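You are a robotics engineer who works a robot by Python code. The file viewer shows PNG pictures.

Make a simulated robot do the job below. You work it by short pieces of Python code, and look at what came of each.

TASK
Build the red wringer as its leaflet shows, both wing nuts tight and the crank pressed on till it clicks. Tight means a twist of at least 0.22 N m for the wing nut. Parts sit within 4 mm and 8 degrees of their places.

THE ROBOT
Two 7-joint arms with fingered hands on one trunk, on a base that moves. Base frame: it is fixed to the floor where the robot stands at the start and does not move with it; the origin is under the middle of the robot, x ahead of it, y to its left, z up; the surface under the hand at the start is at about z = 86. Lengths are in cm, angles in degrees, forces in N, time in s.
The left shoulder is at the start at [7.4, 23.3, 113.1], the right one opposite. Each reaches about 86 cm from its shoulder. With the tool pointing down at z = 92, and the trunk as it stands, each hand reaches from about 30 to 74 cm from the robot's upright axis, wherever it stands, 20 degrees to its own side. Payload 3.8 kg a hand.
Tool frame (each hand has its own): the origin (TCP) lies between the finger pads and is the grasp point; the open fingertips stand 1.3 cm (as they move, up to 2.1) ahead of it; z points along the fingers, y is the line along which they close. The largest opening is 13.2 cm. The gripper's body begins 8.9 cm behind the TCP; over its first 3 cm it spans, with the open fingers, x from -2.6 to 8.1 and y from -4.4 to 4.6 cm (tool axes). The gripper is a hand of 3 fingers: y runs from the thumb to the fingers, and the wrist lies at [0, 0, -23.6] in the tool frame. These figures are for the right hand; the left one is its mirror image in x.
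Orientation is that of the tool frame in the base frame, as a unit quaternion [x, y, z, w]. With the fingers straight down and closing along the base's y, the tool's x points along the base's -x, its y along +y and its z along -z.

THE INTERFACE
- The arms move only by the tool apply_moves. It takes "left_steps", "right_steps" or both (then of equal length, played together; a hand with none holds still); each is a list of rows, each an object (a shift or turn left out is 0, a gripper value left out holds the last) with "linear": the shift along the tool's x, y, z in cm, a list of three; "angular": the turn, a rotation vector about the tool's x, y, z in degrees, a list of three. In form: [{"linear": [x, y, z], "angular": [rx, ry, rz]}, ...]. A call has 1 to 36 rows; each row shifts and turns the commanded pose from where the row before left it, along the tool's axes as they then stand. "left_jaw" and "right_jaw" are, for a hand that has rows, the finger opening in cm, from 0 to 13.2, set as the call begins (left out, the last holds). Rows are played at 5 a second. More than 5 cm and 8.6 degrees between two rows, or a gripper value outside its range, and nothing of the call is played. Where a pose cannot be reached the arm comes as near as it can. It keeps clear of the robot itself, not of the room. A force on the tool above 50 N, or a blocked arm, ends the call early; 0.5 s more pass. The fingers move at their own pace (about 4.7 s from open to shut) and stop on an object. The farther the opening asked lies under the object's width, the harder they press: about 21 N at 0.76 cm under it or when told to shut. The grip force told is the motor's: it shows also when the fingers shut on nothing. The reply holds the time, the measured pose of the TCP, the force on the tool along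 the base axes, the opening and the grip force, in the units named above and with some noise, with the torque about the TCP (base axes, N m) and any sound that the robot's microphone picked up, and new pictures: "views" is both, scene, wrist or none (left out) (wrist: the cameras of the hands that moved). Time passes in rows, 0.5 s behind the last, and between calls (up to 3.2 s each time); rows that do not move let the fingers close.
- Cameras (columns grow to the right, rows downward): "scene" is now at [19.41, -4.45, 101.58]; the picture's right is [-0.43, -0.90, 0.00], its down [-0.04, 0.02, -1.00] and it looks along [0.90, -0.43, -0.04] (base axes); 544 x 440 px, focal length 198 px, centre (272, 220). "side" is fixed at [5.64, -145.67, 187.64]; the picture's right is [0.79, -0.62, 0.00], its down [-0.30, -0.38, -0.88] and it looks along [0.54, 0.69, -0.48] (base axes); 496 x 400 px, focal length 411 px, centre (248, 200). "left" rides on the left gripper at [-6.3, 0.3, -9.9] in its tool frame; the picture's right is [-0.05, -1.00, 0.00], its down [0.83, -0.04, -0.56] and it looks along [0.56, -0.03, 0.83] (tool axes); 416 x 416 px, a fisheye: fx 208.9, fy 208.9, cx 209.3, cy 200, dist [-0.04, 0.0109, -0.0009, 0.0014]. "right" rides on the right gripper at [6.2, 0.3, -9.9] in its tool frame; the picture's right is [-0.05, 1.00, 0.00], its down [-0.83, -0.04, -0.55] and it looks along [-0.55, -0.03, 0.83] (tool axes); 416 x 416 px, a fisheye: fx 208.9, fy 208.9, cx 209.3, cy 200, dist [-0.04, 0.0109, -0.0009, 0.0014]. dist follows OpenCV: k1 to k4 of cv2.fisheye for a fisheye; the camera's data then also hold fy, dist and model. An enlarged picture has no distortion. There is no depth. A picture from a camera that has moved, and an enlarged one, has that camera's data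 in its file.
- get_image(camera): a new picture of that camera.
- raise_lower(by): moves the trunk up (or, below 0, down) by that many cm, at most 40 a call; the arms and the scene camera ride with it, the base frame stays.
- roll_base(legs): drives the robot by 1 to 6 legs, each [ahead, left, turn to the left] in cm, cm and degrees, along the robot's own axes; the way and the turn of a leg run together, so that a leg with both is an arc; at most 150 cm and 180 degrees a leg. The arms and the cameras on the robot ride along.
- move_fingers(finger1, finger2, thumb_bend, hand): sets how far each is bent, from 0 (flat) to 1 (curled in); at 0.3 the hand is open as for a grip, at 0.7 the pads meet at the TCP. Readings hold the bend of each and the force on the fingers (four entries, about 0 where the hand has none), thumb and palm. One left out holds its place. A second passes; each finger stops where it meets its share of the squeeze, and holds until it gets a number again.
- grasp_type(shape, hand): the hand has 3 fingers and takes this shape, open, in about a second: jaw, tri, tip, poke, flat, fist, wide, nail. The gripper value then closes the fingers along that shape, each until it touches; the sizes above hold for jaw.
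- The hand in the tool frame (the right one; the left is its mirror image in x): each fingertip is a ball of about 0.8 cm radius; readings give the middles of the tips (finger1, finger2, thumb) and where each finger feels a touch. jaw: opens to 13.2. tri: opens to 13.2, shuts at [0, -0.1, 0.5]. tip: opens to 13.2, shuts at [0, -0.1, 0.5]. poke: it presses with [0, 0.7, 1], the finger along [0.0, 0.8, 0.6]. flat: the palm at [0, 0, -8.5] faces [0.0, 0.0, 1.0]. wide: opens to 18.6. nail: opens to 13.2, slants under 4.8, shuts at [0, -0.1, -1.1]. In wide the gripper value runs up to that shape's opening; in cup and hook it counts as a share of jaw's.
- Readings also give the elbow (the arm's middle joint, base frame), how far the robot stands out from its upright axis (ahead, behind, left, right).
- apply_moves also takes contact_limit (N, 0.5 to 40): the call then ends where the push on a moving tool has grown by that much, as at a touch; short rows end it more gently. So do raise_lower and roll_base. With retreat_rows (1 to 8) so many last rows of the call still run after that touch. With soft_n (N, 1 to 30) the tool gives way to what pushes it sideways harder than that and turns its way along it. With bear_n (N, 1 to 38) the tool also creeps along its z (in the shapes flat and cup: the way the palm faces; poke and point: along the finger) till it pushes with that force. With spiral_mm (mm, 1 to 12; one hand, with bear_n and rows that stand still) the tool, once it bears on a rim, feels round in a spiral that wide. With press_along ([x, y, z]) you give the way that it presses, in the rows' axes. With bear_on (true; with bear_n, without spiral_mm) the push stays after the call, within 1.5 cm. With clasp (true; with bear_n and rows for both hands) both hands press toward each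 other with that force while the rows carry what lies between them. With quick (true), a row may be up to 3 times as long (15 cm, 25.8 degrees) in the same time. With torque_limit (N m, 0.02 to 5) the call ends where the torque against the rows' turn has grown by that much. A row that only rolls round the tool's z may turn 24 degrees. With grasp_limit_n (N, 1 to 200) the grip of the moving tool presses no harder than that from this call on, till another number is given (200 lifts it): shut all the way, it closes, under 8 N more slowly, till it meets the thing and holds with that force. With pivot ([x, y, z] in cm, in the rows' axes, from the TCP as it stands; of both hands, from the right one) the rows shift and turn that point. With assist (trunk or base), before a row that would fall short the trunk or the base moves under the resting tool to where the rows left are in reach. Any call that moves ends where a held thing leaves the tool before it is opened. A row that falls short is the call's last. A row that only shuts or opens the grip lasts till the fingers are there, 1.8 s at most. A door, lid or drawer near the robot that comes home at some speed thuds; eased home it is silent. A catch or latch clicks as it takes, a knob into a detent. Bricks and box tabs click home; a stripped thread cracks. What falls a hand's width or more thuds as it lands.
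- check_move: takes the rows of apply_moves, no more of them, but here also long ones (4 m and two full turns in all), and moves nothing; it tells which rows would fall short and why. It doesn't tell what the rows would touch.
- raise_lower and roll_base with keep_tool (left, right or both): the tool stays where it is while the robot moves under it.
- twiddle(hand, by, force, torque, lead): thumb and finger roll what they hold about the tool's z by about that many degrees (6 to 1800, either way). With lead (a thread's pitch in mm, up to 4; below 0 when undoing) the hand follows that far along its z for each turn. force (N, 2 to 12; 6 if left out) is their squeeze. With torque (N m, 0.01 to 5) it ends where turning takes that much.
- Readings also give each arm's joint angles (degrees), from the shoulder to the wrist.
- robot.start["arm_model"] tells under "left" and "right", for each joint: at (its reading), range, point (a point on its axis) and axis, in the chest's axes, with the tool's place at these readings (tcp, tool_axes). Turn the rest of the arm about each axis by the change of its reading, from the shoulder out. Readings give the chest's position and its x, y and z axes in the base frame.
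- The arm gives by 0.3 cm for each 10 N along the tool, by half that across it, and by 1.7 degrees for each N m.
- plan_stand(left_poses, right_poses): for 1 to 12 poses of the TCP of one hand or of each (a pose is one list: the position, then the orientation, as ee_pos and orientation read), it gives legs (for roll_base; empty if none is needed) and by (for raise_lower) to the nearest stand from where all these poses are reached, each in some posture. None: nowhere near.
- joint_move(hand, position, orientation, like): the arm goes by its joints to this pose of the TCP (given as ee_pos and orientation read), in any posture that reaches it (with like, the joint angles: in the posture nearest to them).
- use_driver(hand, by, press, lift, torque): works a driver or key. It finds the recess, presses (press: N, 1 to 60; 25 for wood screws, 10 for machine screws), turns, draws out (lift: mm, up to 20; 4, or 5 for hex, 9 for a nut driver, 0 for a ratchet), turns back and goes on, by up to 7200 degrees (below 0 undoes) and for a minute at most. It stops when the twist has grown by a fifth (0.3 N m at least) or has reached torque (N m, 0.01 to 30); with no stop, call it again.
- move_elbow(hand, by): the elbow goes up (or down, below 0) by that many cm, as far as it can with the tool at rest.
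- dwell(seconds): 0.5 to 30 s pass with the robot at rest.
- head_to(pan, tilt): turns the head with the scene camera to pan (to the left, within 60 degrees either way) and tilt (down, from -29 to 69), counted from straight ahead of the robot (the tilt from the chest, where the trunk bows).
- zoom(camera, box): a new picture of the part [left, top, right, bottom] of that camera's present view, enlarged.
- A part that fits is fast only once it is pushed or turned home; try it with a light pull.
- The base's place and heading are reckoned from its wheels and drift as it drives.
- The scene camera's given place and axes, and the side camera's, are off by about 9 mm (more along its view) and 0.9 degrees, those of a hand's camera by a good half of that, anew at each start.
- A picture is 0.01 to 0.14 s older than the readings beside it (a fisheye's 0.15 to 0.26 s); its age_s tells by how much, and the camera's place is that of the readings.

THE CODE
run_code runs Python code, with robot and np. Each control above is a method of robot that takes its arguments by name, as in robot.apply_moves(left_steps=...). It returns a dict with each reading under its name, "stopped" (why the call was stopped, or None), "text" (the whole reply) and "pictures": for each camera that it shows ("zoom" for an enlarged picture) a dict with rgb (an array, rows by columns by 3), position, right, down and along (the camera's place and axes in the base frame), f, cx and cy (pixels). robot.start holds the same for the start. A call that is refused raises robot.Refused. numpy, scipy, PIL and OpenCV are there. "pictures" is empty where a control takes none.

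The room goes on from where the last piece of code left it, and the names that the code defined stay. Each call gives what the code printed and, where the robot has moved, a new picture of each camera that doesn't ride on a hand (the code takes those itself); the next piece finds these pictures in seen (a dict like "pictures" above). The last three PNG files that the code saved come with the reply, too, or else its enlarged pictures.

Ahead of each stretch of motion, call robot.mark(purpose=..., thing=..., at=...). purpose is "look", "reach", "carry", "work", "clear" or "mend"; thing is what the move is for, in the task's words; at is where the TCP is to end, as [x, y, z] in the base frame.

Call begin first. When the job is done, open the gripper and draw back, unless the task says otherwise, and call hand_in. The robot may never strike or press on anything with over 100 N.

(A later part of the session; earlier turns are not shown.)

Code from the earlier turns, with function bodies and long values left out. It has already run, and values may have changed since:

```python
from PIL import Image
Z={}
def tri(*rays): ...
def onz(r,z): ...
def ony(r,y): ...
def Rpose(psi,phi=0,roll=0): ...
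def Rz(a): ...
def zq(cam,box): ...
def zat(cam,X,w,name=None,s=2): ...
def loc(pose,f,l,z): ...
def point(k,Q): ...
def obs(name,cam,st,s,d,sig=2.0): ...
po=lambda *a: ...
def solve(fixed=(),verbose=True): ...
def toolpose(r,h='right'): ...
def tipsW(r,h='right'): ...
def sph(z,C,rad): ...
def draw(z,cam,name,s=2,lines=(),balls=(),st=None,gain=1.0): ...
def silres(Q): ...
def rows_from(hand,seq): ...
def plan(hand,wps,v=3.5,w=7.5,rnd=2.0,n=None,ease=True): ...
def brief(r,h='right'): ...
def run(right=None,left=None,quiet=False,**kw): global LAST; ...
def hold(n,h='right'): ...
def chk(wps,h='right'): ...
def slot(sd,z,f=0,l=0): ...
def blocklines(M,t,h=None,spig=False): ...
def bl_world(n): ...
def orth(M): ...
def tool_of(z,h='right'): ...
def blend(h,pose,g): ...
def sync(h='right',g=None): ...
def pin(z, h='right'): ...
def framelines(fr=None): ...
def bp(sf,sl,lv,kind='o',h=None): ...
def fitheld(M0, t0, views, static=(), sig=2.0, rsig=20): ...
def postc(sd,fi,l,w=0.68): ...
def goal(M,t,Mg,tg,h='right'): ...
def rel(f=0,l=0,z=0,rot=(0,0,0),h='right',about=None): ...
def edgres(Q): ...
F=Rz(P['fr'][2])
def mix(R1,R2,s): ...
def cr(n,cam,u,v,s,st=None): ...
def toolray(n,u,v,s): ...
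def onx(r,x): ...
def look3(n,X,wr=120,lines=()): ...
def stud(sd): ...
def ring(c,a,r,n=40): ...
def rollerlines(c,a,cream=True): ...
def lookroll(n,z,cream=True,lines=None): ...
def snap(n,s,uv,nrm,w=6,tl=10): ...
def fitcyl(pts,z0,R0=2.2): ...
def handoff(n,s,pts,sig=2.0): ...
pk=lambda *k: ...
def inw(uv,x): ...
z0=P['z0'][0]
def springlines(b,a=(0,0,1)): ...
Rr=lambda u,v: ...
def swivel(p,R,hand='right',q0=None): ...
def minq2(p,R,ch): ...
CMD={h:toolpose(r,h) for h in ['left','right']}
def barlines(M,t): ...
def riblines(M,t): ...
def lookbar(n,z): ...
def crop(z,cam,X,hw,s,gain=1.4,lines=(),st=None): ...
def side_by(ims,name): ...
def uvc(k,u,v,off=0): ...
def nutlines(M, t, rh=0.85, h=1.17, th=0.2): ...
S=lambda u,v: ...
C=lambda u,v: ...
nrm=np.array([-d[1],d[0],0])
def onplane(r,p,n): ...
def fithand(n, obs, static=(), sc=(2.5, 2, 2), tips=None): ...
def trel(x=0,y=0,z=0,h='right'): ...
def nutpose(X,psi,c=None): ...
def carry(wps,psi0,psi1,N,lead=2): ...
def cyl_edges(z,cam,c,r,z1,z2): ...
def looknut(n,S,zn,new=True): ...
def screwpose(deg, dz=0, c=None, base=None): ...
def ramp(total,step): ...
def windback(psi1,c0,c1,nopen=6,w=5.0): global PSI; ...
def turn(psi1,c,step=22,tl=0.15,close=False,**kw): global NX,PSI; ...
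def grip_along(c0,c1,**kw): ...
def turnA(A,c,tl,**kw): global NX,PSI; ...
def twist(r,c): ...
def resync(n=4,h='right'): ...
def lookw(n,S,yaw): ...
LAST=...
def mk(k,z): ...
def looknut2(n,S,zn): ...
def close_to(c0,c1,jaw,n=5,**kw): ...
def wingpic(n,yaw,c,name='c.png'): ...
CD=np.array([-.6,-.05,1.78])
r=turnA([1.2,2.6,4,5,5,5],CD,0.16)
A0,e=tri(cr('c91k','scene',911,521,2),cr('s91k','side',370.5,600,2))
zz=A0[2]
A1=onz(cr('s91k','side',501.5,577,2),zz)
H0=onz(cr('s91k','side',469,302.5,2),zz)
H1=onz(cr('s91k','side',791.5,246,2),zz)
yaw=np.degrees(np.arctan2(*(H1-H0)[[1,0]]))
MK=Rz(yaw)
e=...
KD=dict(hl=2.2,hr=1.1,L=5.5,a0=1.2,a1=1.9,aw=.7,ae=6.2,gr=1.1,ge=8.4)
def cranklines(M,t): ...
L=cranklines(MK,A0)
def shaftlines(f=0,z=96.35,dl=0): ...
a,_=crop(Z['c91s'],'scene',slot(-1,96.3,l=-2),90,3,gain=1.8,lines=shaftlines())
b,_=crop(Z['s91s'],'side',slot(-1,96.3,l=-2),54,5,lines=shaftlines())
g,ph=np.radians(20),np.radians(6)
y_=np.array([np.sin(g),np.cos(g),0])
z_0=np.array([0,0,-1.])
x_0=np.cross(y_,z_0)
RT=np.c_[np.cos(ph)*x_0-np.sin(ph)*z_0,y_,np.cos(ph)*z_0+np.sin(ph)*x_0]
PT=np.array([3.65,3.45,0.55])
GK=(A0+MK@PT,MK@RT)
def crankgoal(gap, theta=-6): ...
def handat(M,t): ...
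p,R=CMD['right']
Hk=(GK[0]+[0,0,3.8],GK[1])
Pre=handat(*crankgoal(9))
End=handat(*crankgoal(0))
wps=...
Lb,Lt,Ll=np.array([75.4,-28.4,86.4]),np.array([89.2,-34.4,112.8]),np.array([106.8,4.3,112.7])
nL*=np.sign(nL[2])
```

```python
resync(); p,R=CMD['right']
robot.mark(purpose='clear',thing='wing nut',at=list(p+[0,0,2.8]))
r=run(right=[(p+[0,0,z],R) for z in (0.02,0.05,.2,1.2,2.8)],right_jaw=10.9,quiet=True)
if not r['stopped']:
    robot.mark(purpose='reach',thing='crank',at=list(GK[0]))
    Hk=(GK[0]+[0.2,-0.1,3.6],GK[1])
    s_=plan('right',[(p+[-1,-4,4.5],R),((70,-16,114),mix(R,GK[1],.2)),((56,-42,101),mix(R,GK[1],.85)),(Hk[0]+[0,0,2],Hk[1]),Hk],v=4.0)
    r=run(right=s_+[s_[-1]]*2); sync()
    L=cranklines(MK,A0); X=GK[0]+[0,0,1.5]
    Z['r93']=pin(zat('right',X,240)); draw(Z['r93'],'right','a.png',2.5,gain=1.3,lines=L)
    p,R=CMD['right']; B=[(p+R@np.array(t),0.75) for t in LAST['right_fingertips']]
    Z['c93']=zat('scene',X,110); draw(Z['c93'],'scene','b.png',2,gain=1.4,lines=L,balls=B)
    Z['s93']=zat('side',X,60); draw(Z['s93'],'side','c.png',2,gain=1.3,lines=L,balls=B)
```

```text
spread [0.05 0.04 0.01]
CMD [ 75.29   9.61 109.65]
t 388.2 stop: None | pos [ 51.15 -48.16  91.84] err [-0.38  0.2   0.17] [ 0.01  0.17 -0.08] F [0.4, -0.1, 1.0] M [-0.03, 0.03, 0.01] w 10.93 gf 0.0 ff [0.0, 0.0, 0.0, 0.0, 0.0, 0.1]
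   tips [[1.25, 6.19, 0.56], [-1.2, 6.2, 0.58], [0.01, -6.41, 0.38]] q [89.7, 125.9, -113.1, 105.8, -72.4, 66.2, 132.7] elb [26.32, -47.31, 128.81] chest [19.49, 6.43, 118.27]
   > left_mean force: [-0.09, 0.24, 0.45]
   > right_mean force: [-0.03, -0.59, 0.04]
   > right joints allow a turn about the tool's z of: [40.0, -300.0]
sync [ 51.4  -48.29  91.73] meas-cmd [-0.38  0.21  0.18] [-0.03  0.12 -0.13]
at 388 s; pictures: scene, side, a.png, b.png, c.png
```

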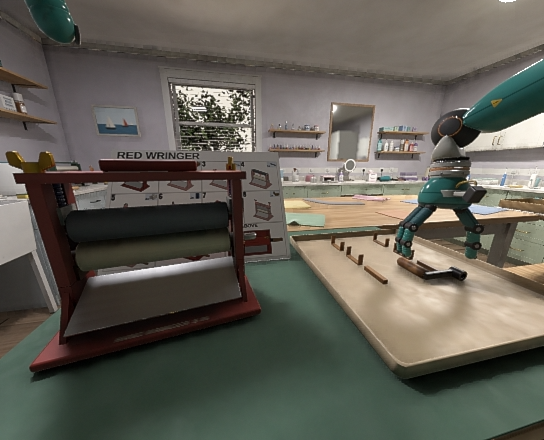

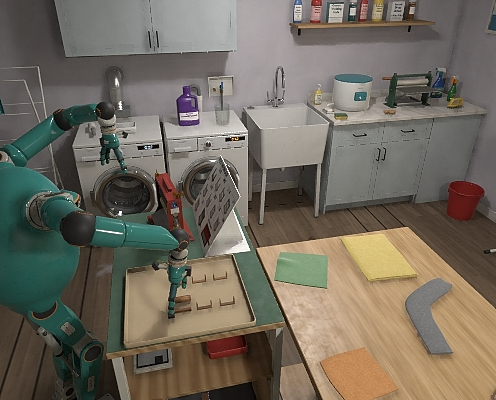

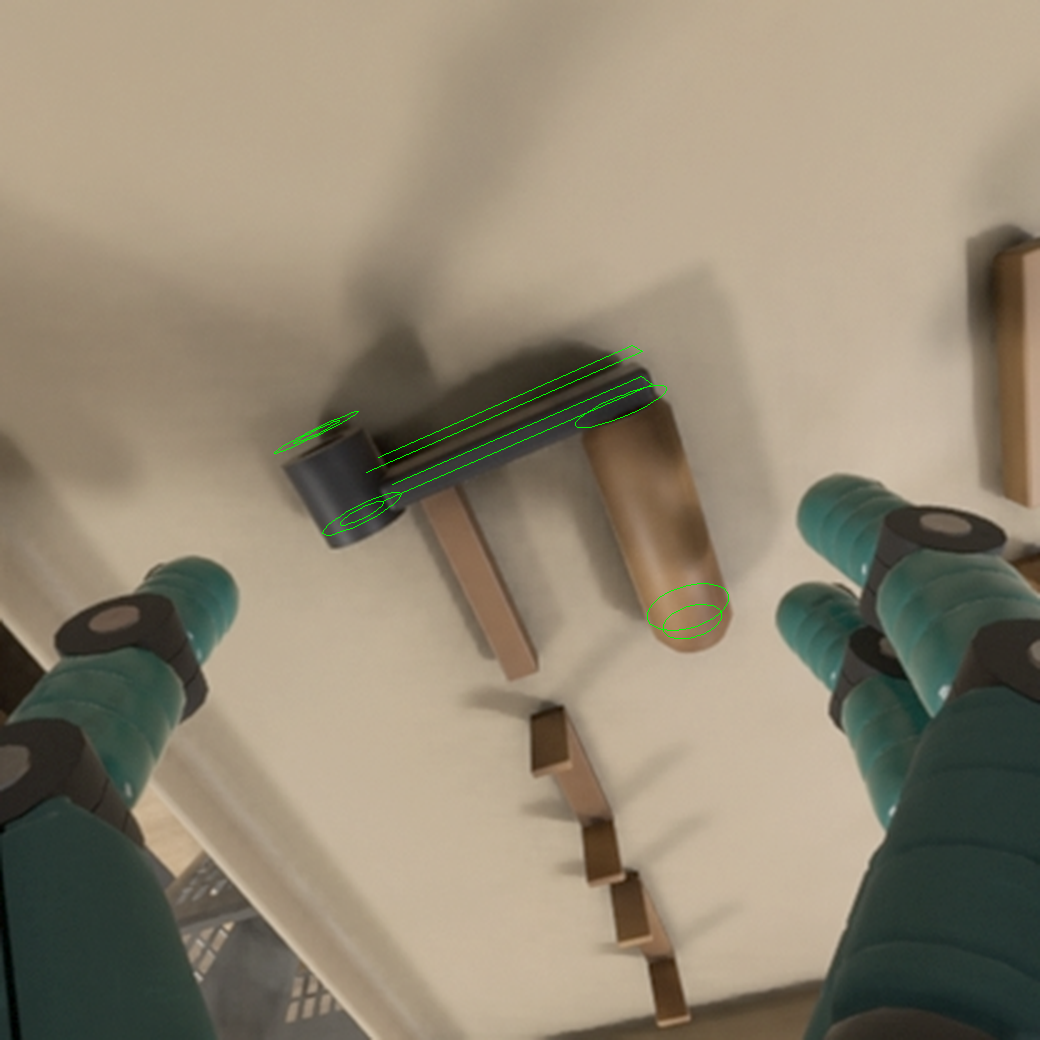

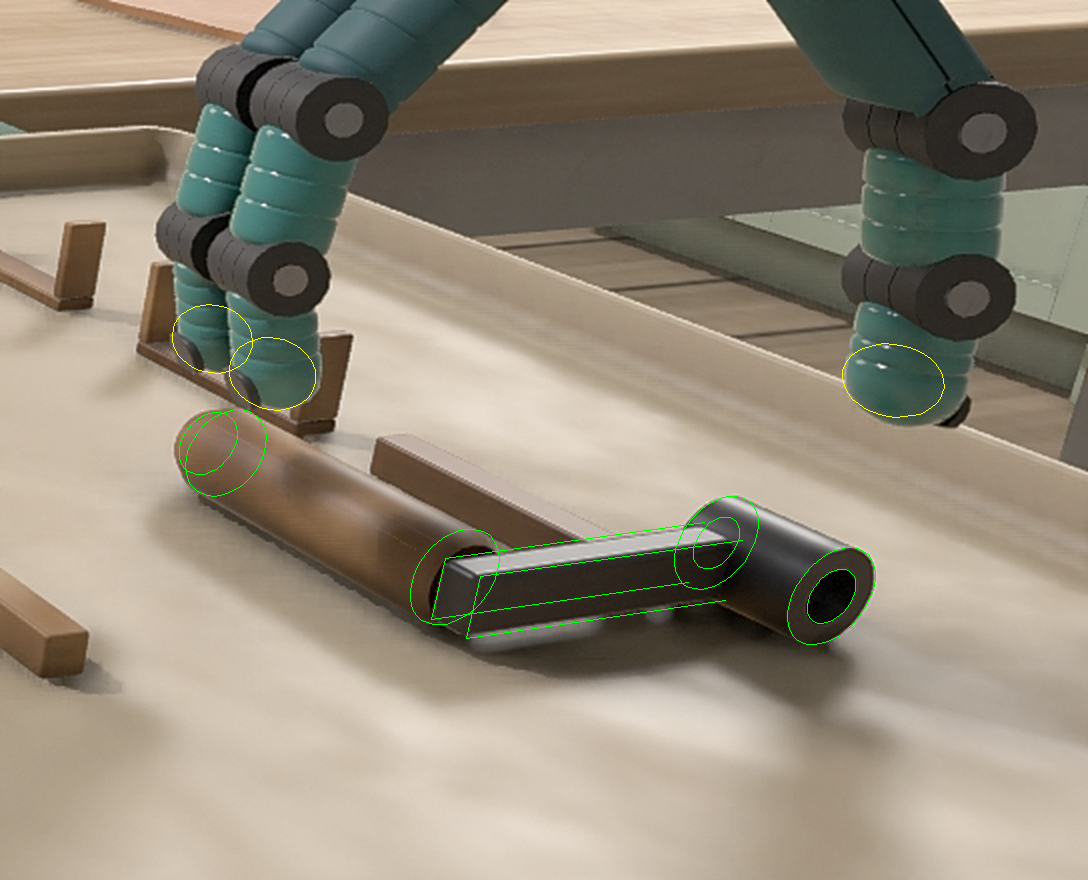

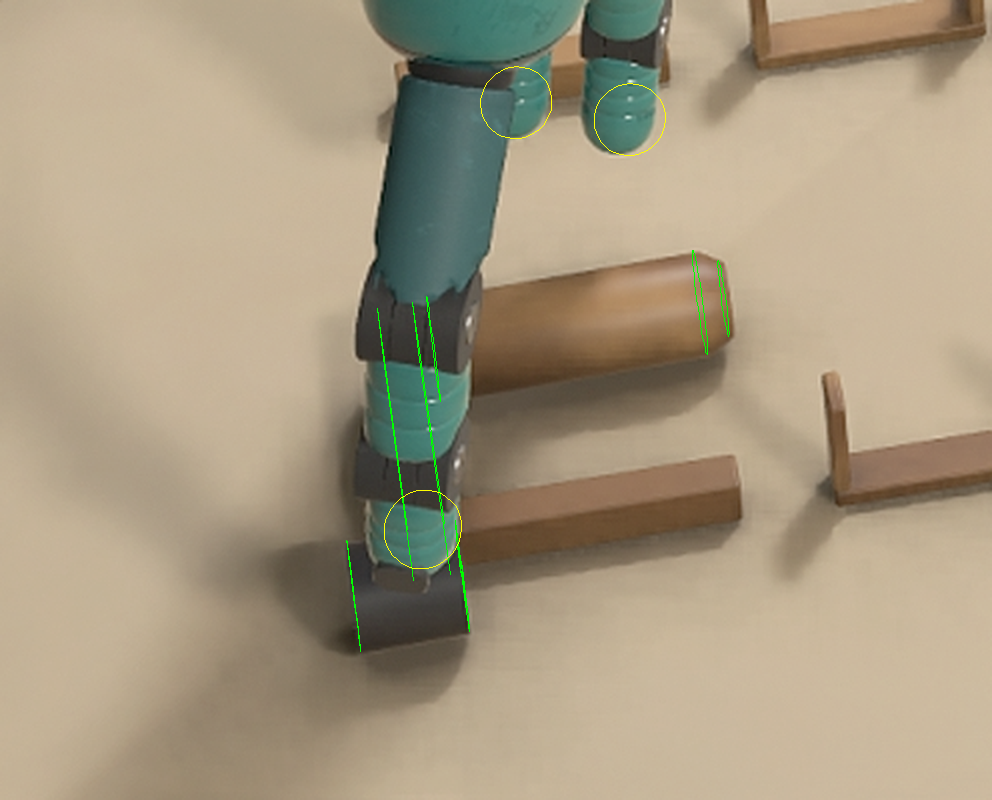

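```python
o=fithand('93',[('s',2,(413,536)),('s',1,(620,118)),('c',2,(906,386)),('c',0,(275,371))],[(A0,(322,446))])
p,R=CMD['right']; T=GK[0]-o-[0,0,.05]; d=T-p; print(d)
s_=[(p+np.r_[d[:2]*min(1,(i+1)/2),d[2]*k],R) for i,k in enumerate((.15,.35,.55,.75,.9,.97,1,1))]
r=run(right=s_,contact_limit=2.5); sync(); OK_=o
def lookk(n,X,L,balls=False):
    p,R=CMD['right']; B=[(p+R@np.array(t),0.75) for t in LAST['right_fingertips']] if balls else ()
    Z['r'+n]=pin(zat('right',X,260)); draw(Z['r'+n],'right','a.png',2.5,gain=1.3,lines=L)
    Z['c'+n]=zat('scene',X,110); draw(Z['c'+n],'scene','b.png',2,gain=1.4,lines=L,balls=B)
    Z['s'+n]=zat('side',X,60); draw(Z['s'+n],'side','c.png',2,gain=1.3,lines=L,balls=B)
lookk('94',GK[0],())
```

```text
hand off [-0.19  0.11  0.03  0.28 -0.09 -0.23] res [-0.59 -1.66  0.29  0.45 -0.32 -0.01  1.66  1.51 -0.72 -1.51]
[ 0.11 -0.08 -3.74]
t 390.4 stop: None | pos [ 51.37 -48.29  88.26] err [-0.14  0.08  0.27] [ 0.02  0.13 -0.04] F [0.4, -0.6, -0.4] M [0.03, 0.0, 0.01] w 10.93 gf 0.0 ff [0.0, 0.0, 0.1, 0.0, 0.0, 0.0]
   tips [[1.25, 6.19, 0.56], [-1.2, 6.2, 0.58], [0.01, -6.41, 0.38]] q [86.9, 121.7, -117.7, 104.0, -71.4, 58.4, 131.7] elb [28.44, -47.59, 128.68] chest [19.46, 6.23, 118.27]
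   > right joints allow a turn about the tool's z of: [40.0, -300.0]
sync [ 51.47 -48.37  88.03] meas-cmd [-0.16  0.01  0.16] [-0.04  0.09 -0.06]
at 390 s; pictures: scene, side, a.png, b.png, c.png
```

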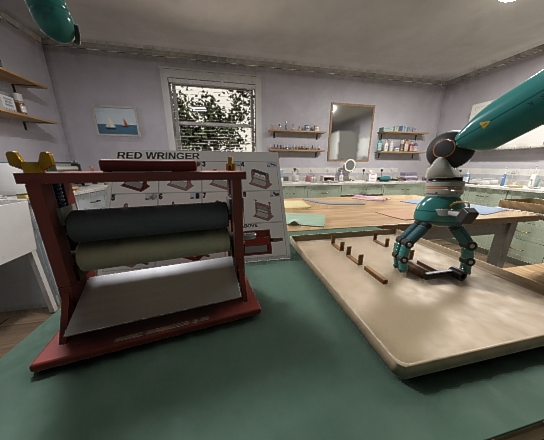

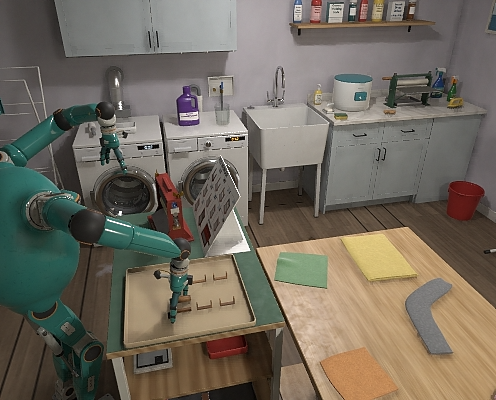

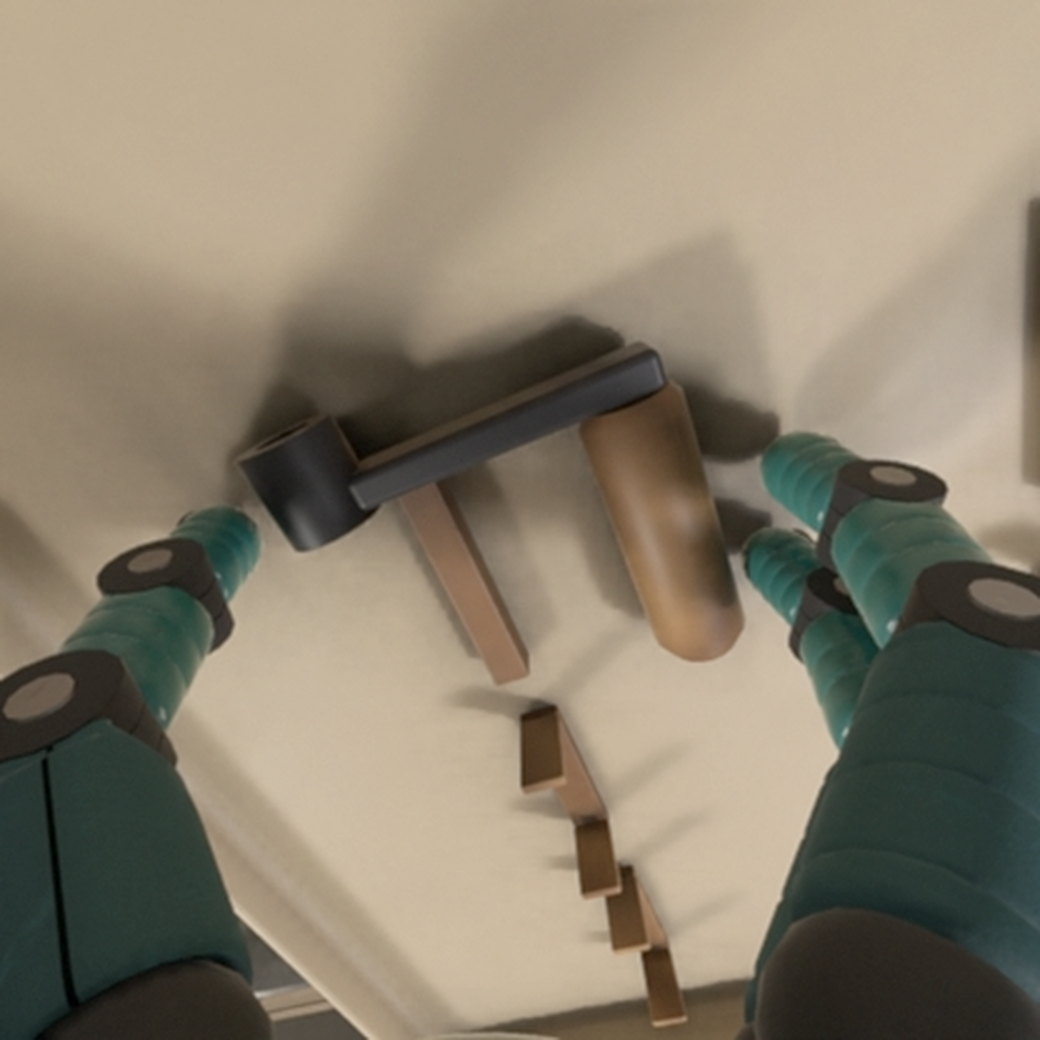

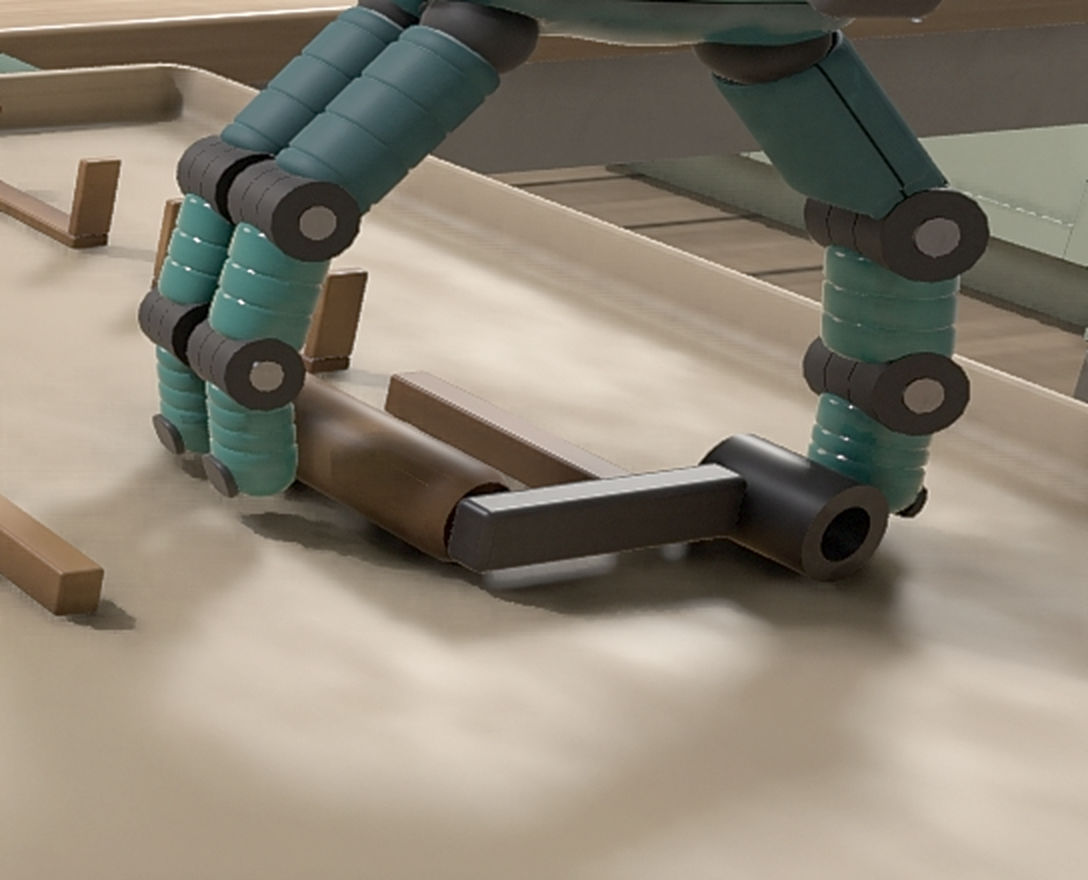

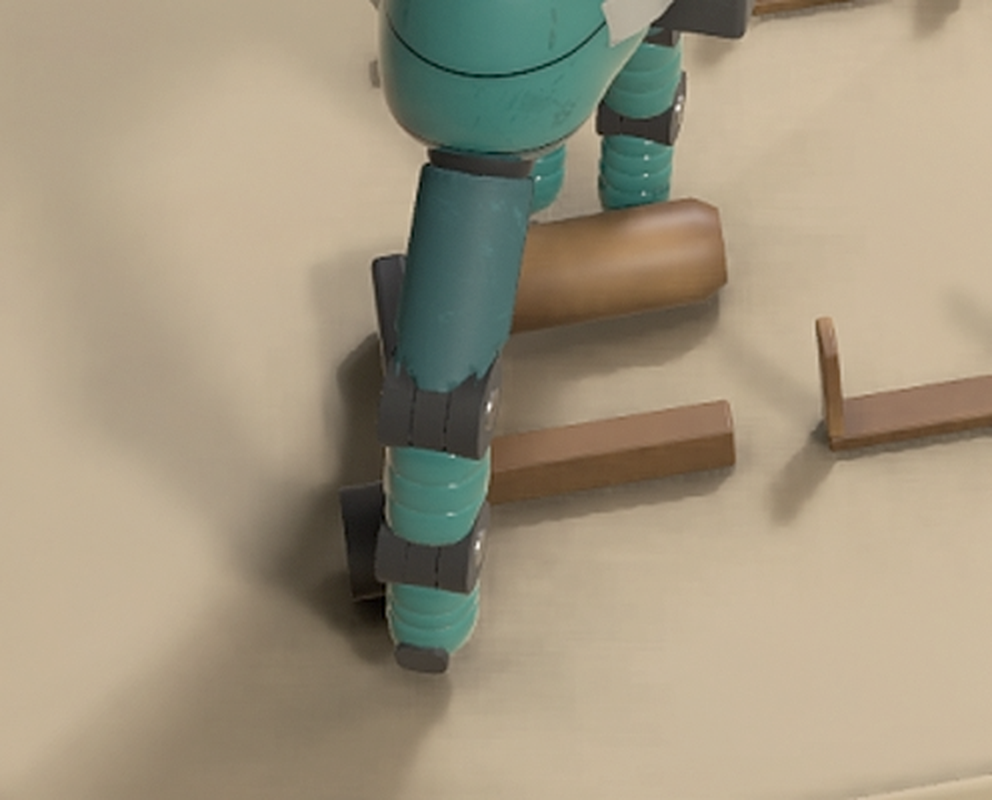

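```python
o=fithand('94',[('s',2,(431,617)),('c',2,(866,478)),('c',0,(253,462))],[(A0,(283,437))])
p,R=CMD['right']; print('tcp in crank',MK.T@(p+o-A0)); print([MK.T@(p+o+R@np.array(t)-A0) for t in LAST['right_fingertips']])
X,e=tri(cr('s94','side',431,617,2),cr('c94','scene',866,478,2)); print(MK.T@(X-A0),e)
```

```text
hand off [-0.1   0.08  0.04  0.19 -0.16 -0.29] res [-0.16 -1.32 -0.28  0.1   1.36  1.61 -0.28 -1.27]
tcp in crank [3.7  3.45 0.56]
[array([4.6 , 9.71, 0.12]), array([ 6.89,  8.88, -0.15]), array([ 1.46, -2.56,  0.19])]
[ 1.44 -2.62  0.14] [0.02, 0.02]
at 390 s; pictures: none, as the robot has not moved
```

```python
p,R=CMD['right']
r=run(right=[(p-[0,0,.05],R)]*7,right_jaw=0,grasp_limit_n=200)
lookk('95',GK[0],cranklines(MK,A0))
```

```text
t 393.2 stop: None | pos [ 51.38 -48.31  88.22] err [-0.09  0.06  0.24] [-0.22  0.09  0.09] F [1.1, -0.6, 2.7] M [-0.07, 0.1, 0.03] w 8.62 gf 21.2 ff [9.1, 9.3, 0.1, 0.0, 18.2, 0.0]
   tips [[1.19, 4.71, 0.45], [-1.25, 5.48, 0.5], [-0.06, -5.4, 0.37]] q [86.8, 121.5, -117.7, 103.9, -71.5, 58.5, 131.9] elb [28.57, -47.29, 128.62] chest [19.46, 6.23, 118.27]
   > left_mean force: [0.09, 0.02, 0.31]
   > right_mean force: [0.5, -0.78, 1.5]
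   > right_touch: [[0.95, 4.21, 0.59], [-1.26, 5.01, 0.35], [0.11, -4.91, 0.7]]
   > right joints allow a turn about the tool's z of: [40.0, -300.0]
at 393 s; pictures: scene, side, a.png, b.png, c.png
```

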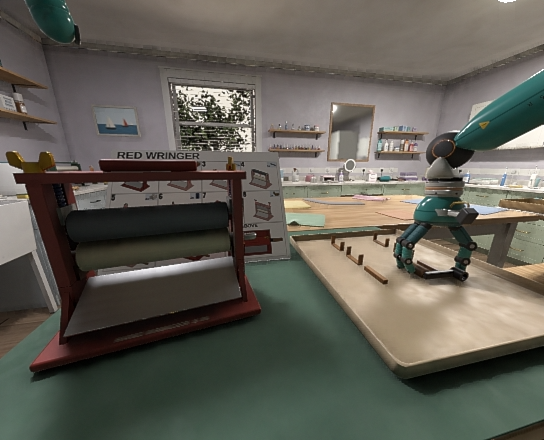

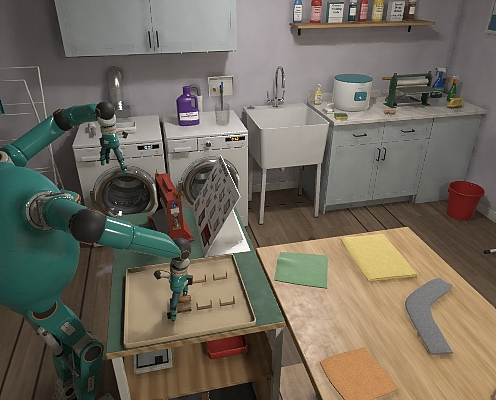

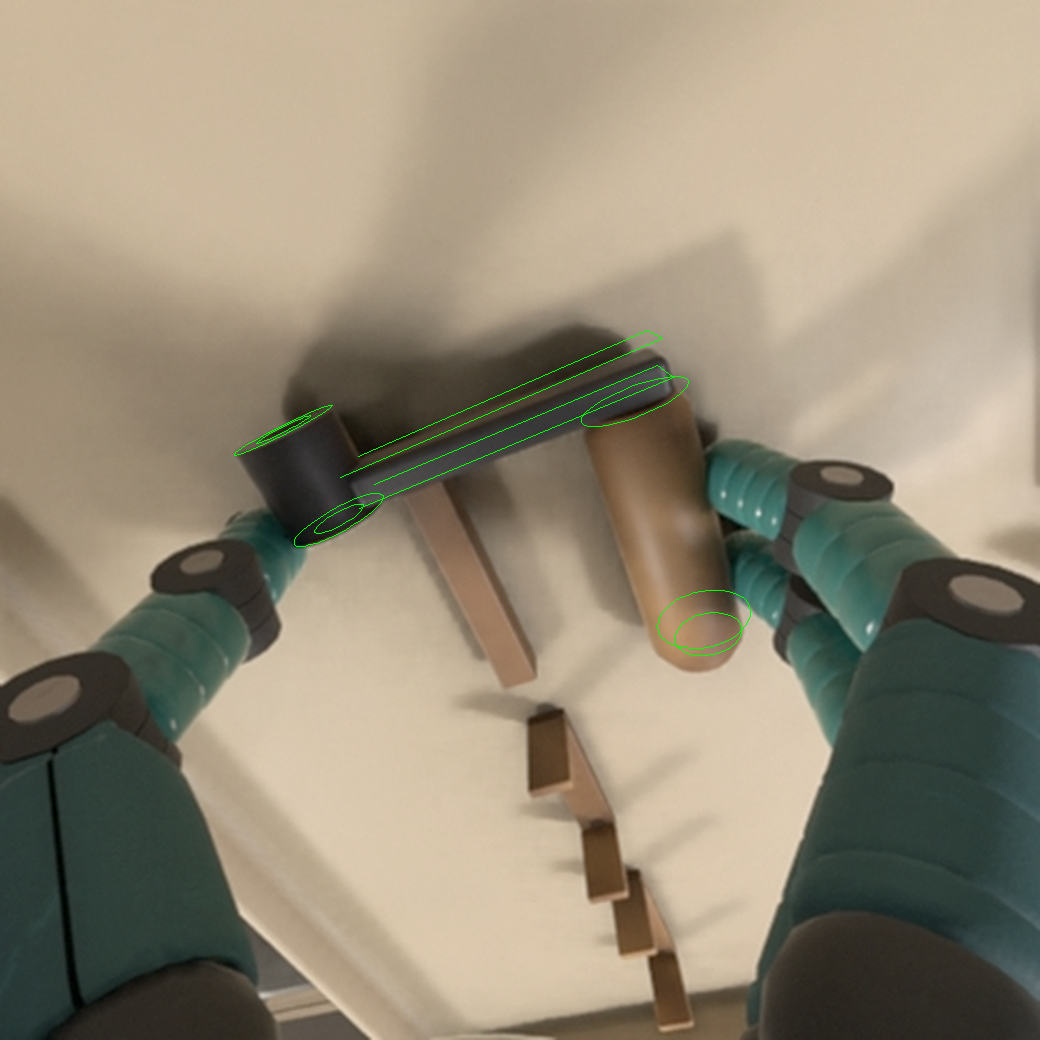

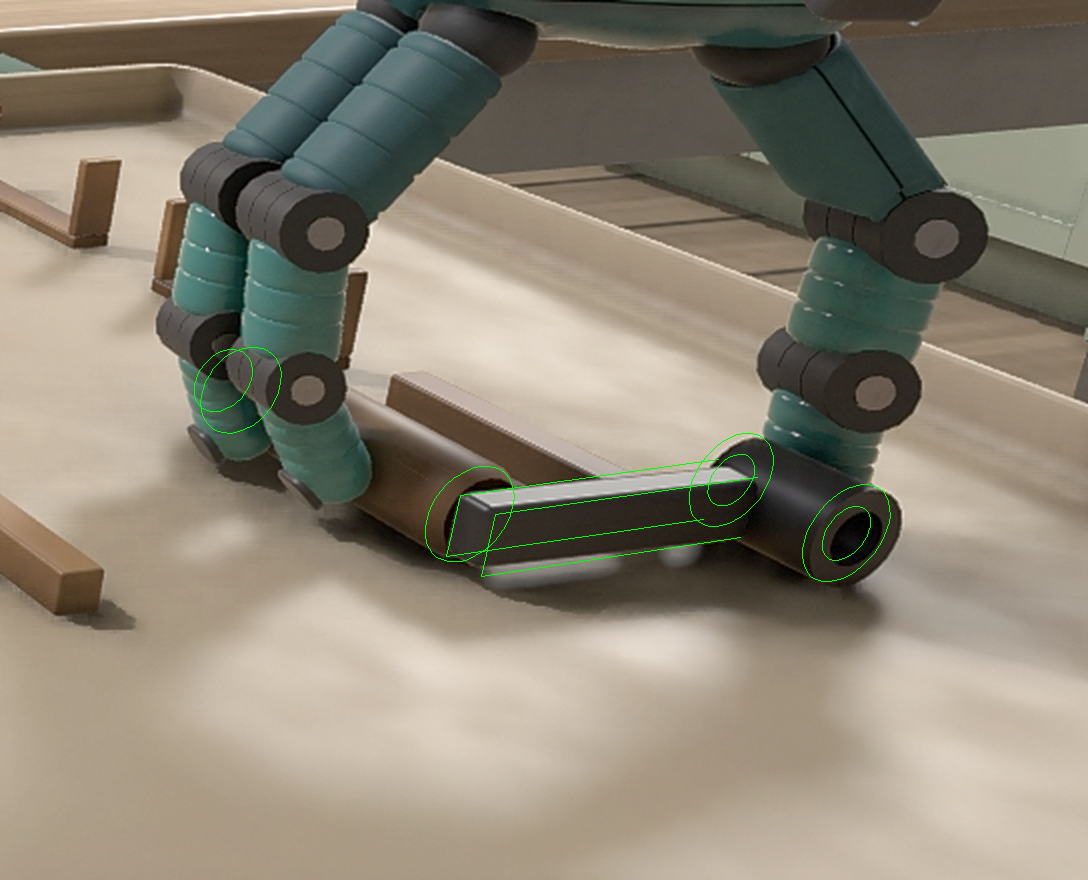

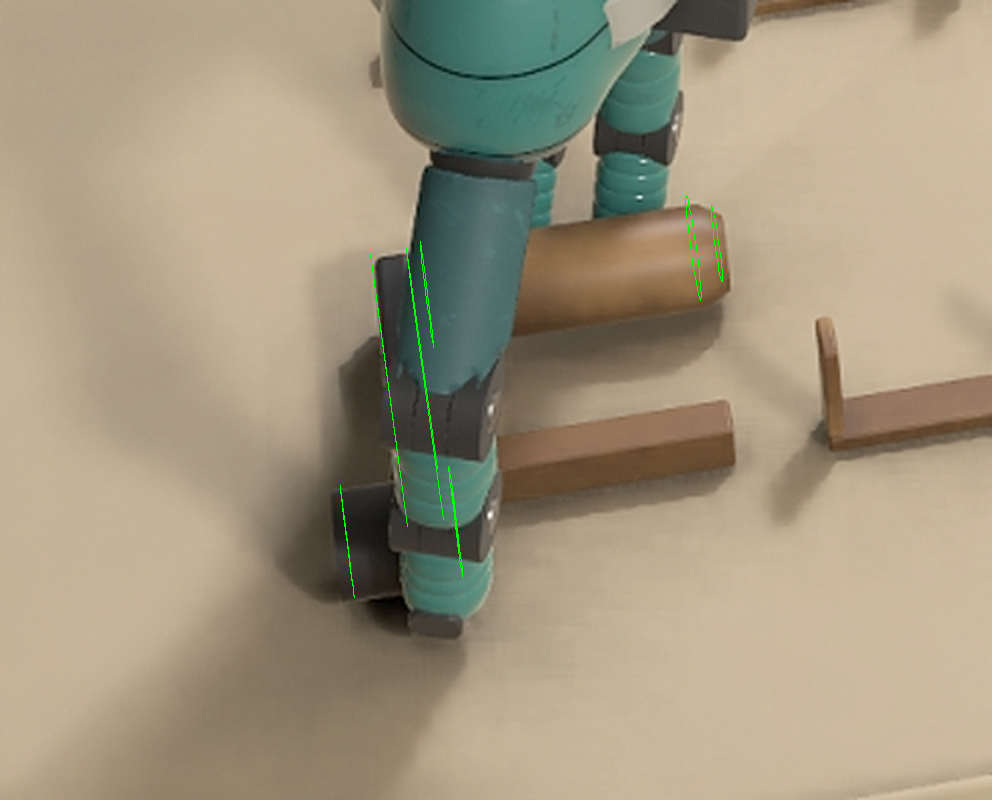

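```python
p,R=CMD['right']; robot.mark(purpose='carry',thing='crank',at=list(End[0]))
box=[60,110,320,370]
za=zq('right',box)
r=run(right=[(p+[0,0,z],R) for z in (.3,.9,1.5,1.8,1.8)])
zb=zq('right',box)
a=np.asarray(za['rgb']); b=np.asarray(zb['rgb']); side_by([Image.fromarray((255*(x/255)**.7).astype(np.uint8)).resize((700,700),Image.LANCZOS) for x in (a,b)],'a.png')
Image.fromarray(np.dstack([a[...,1],b[...,1],b[...,1]])).resize((1040,1040),Image.LANCZOS).save('b.png')
```

```text
t 394.1 stop: stopped in row 4 (right hand): the held thing left the tool; the commanded pose is now the measured one | pos [ 51.23 -48.42  89.66] err [0. 0. 0.] [0. 0. 0.] F [-0.7, 0.3, 0.5] M [0.02, -0.01, 0.0] w 3.18 gf 13.7 ff [0.0, 0.0, 0.0, 0.0, 0.0, 0.0]
   tips [[1.26, 1.28, 0.13], [-1.23, 2.01, 0.18], [0.0, -1.43, -0.16]] q [87.1, 123.4, -115.2, 104.7, -71.6, 61.3, 132.0] elb [27.95, -47.17, 128.59] chest [19.46, 6.23, 118.27]
   > right joints allow a turn about the tool's z of: [40.0, -300.0]
   > stopped in row 4 (right hand): the held thing left the tool; the commanded pose is now the measured one
at 394 s; pictures: scene, side, a.png, b.png
```

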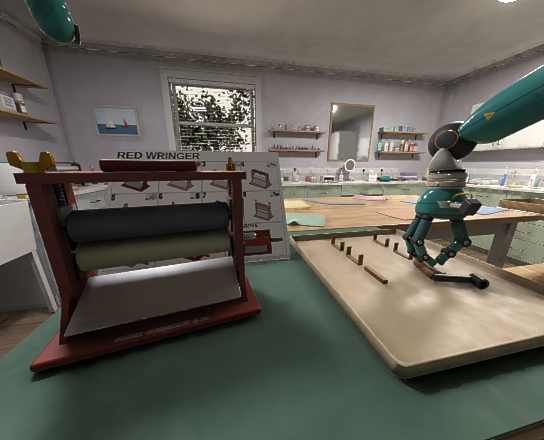

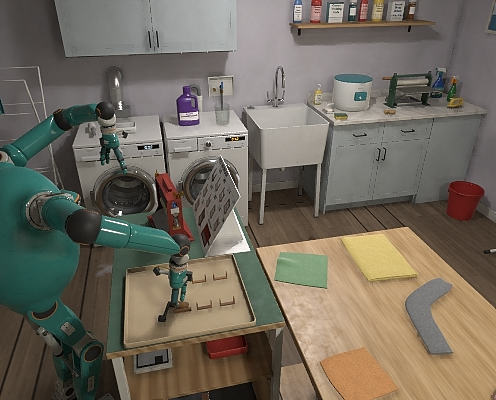

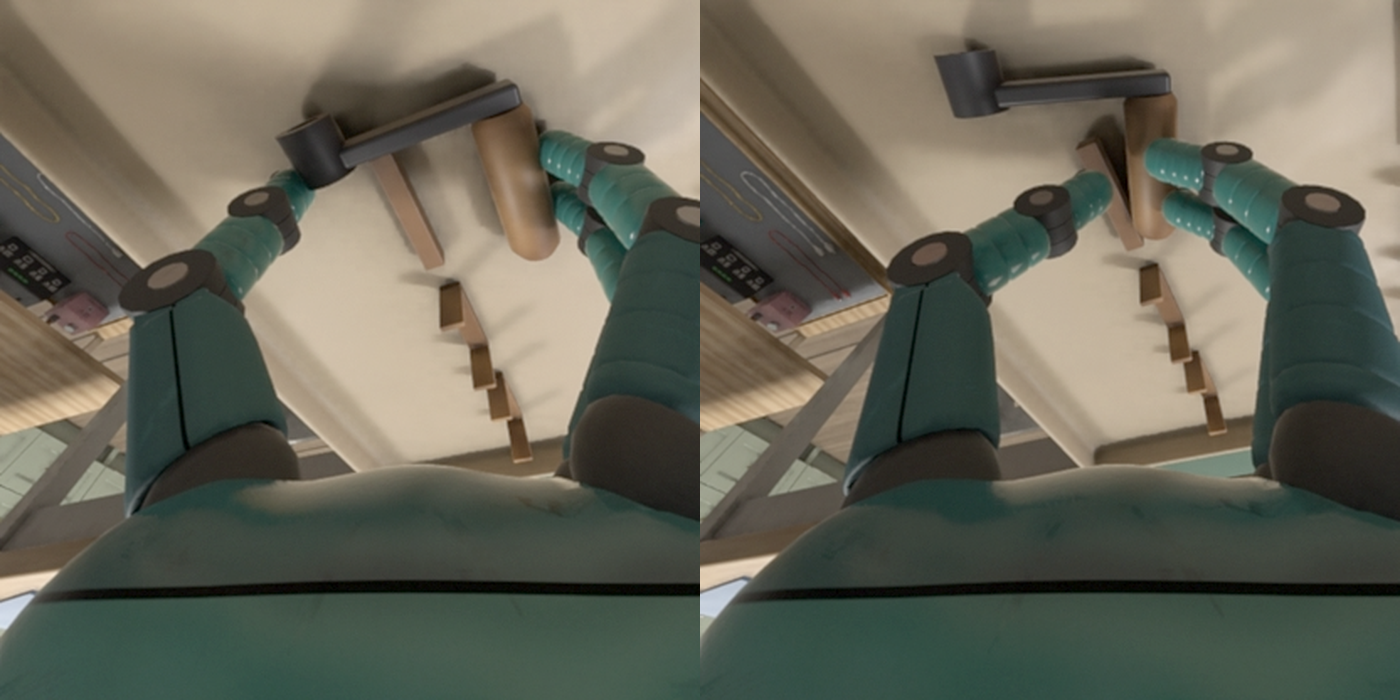

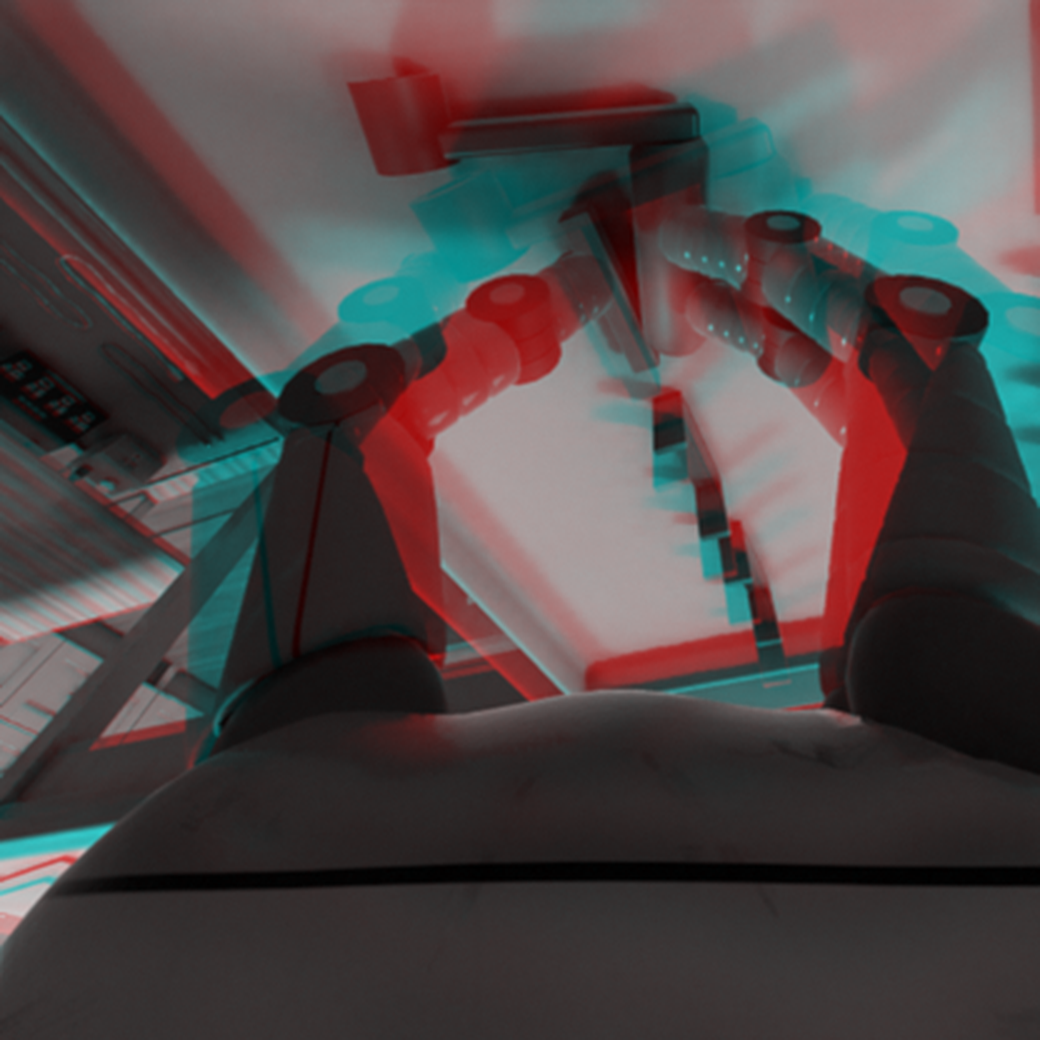

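```python
resync()
lookk('96',np.array([48.5,-49,88.2]),())
```

```text
spread [0.04 0.04 0.07]
CMD [ 51.31 -48.34  89.79]
at 399 s; pictures: a.png, b.png, c.png
```

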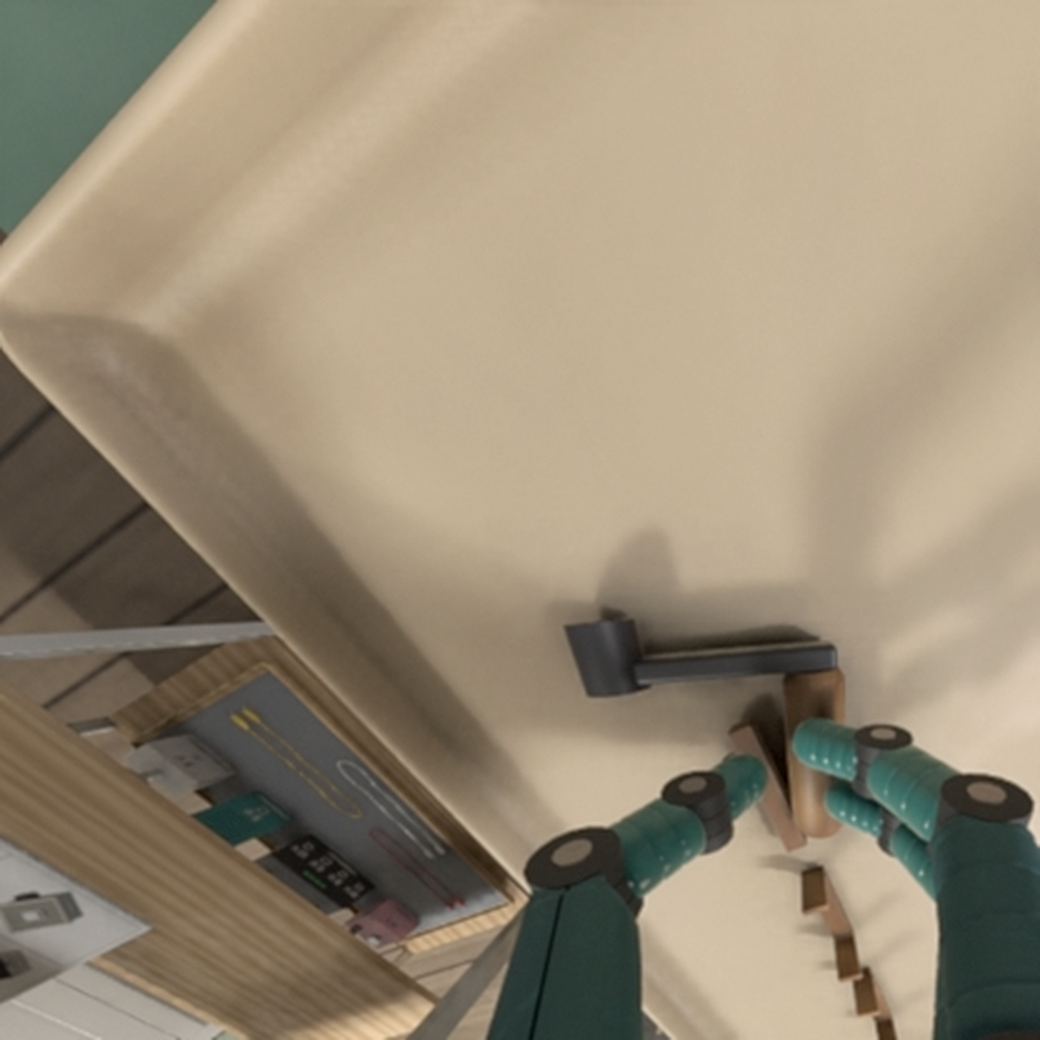

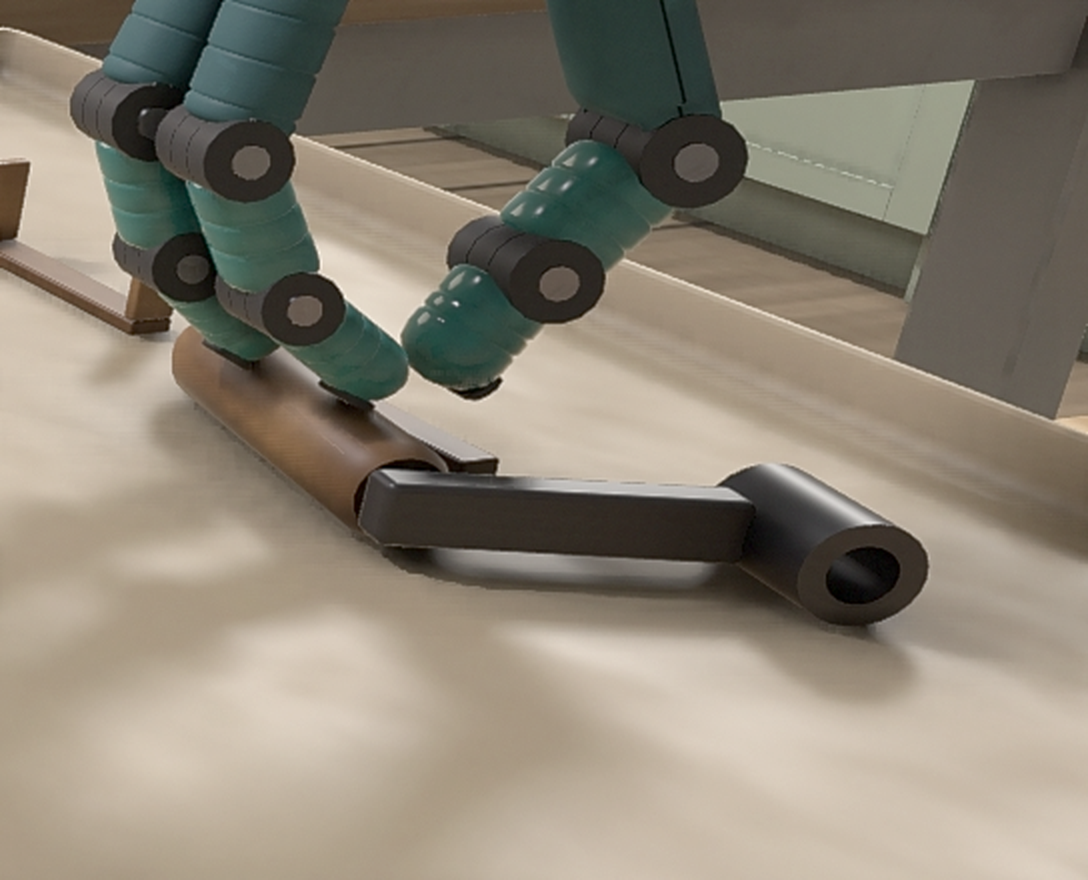

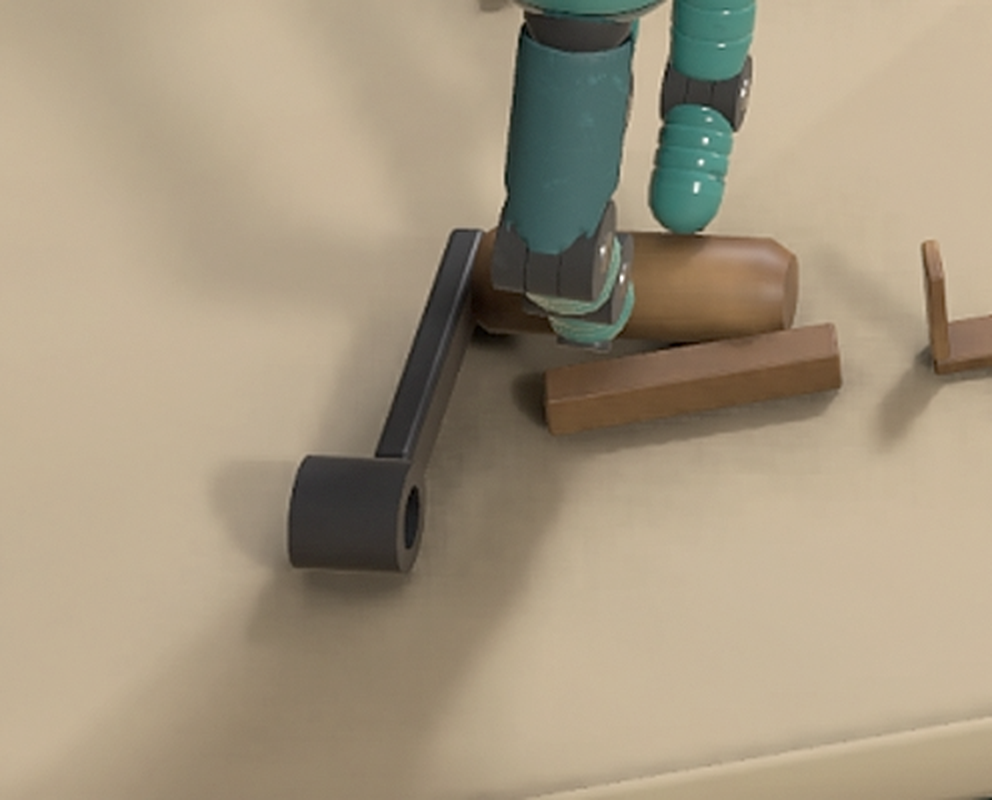

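```python
A0,e=tri(cr('c96','scene',863,575,2),cr('s96','side',302,511,2)); print(A0,e)
A1=onz(cr('s96','side',412,517,2),87.53); H1=onz(cr('s96','side',790,289,2),87.53); A0[2]=87.53
print(A1,H1)
v=H1-A0; yaw=np.degrees(np.arctan2(v[1],v[0])-np.arctan2(6.8,8.42)); print(yaw,np.linalg.norm(v),np.hypot(6.8,8.42)); MK=Rz(yaw)
for uv in ((547,403),(545,368),(834,323),(838,352)): print('strip top',MK.T@(onz(cr('s96','side',*uv,2),z0+.95)-A0))
print('right rim',(onz(cr('s96','side',700,768,2),88.12)-A0)@nrm)
L=cranklines(MK,A0); draw(Z['c96'],'scene','a.png',2,gain=1.4,lines=L); draw(Z['s96'],'side','b.png',2,gain=1.4,lines=L)
Z['c96h']=zat('scene',CMD['right'][0]+[0,0,9],150); draw(Z['c96h'],'scene','c.png',2,gain=1.4)
Z['s96h']=zat('side',CMD['right'][0]+[0,0,9],100)
```

```text
[ 43.65 -49.19  87.51] [0.04, 0.04]
[ 45.25 -50.73  87.53] [ 54.55 -49.84  87.53]
-42.370055939741135 10.924100809937348 10.822957082054792
strip top [ 4.15  3.39 -0.13]
strip top [ 3.88  4.37 -0.13]
strip top [ 9.57  6.08 -0.13]
strip top [ 9.81  5.26 -0.13]
right rim -9.2062916359384
at 402 s; pictures: a.png, b.png, c.png
```

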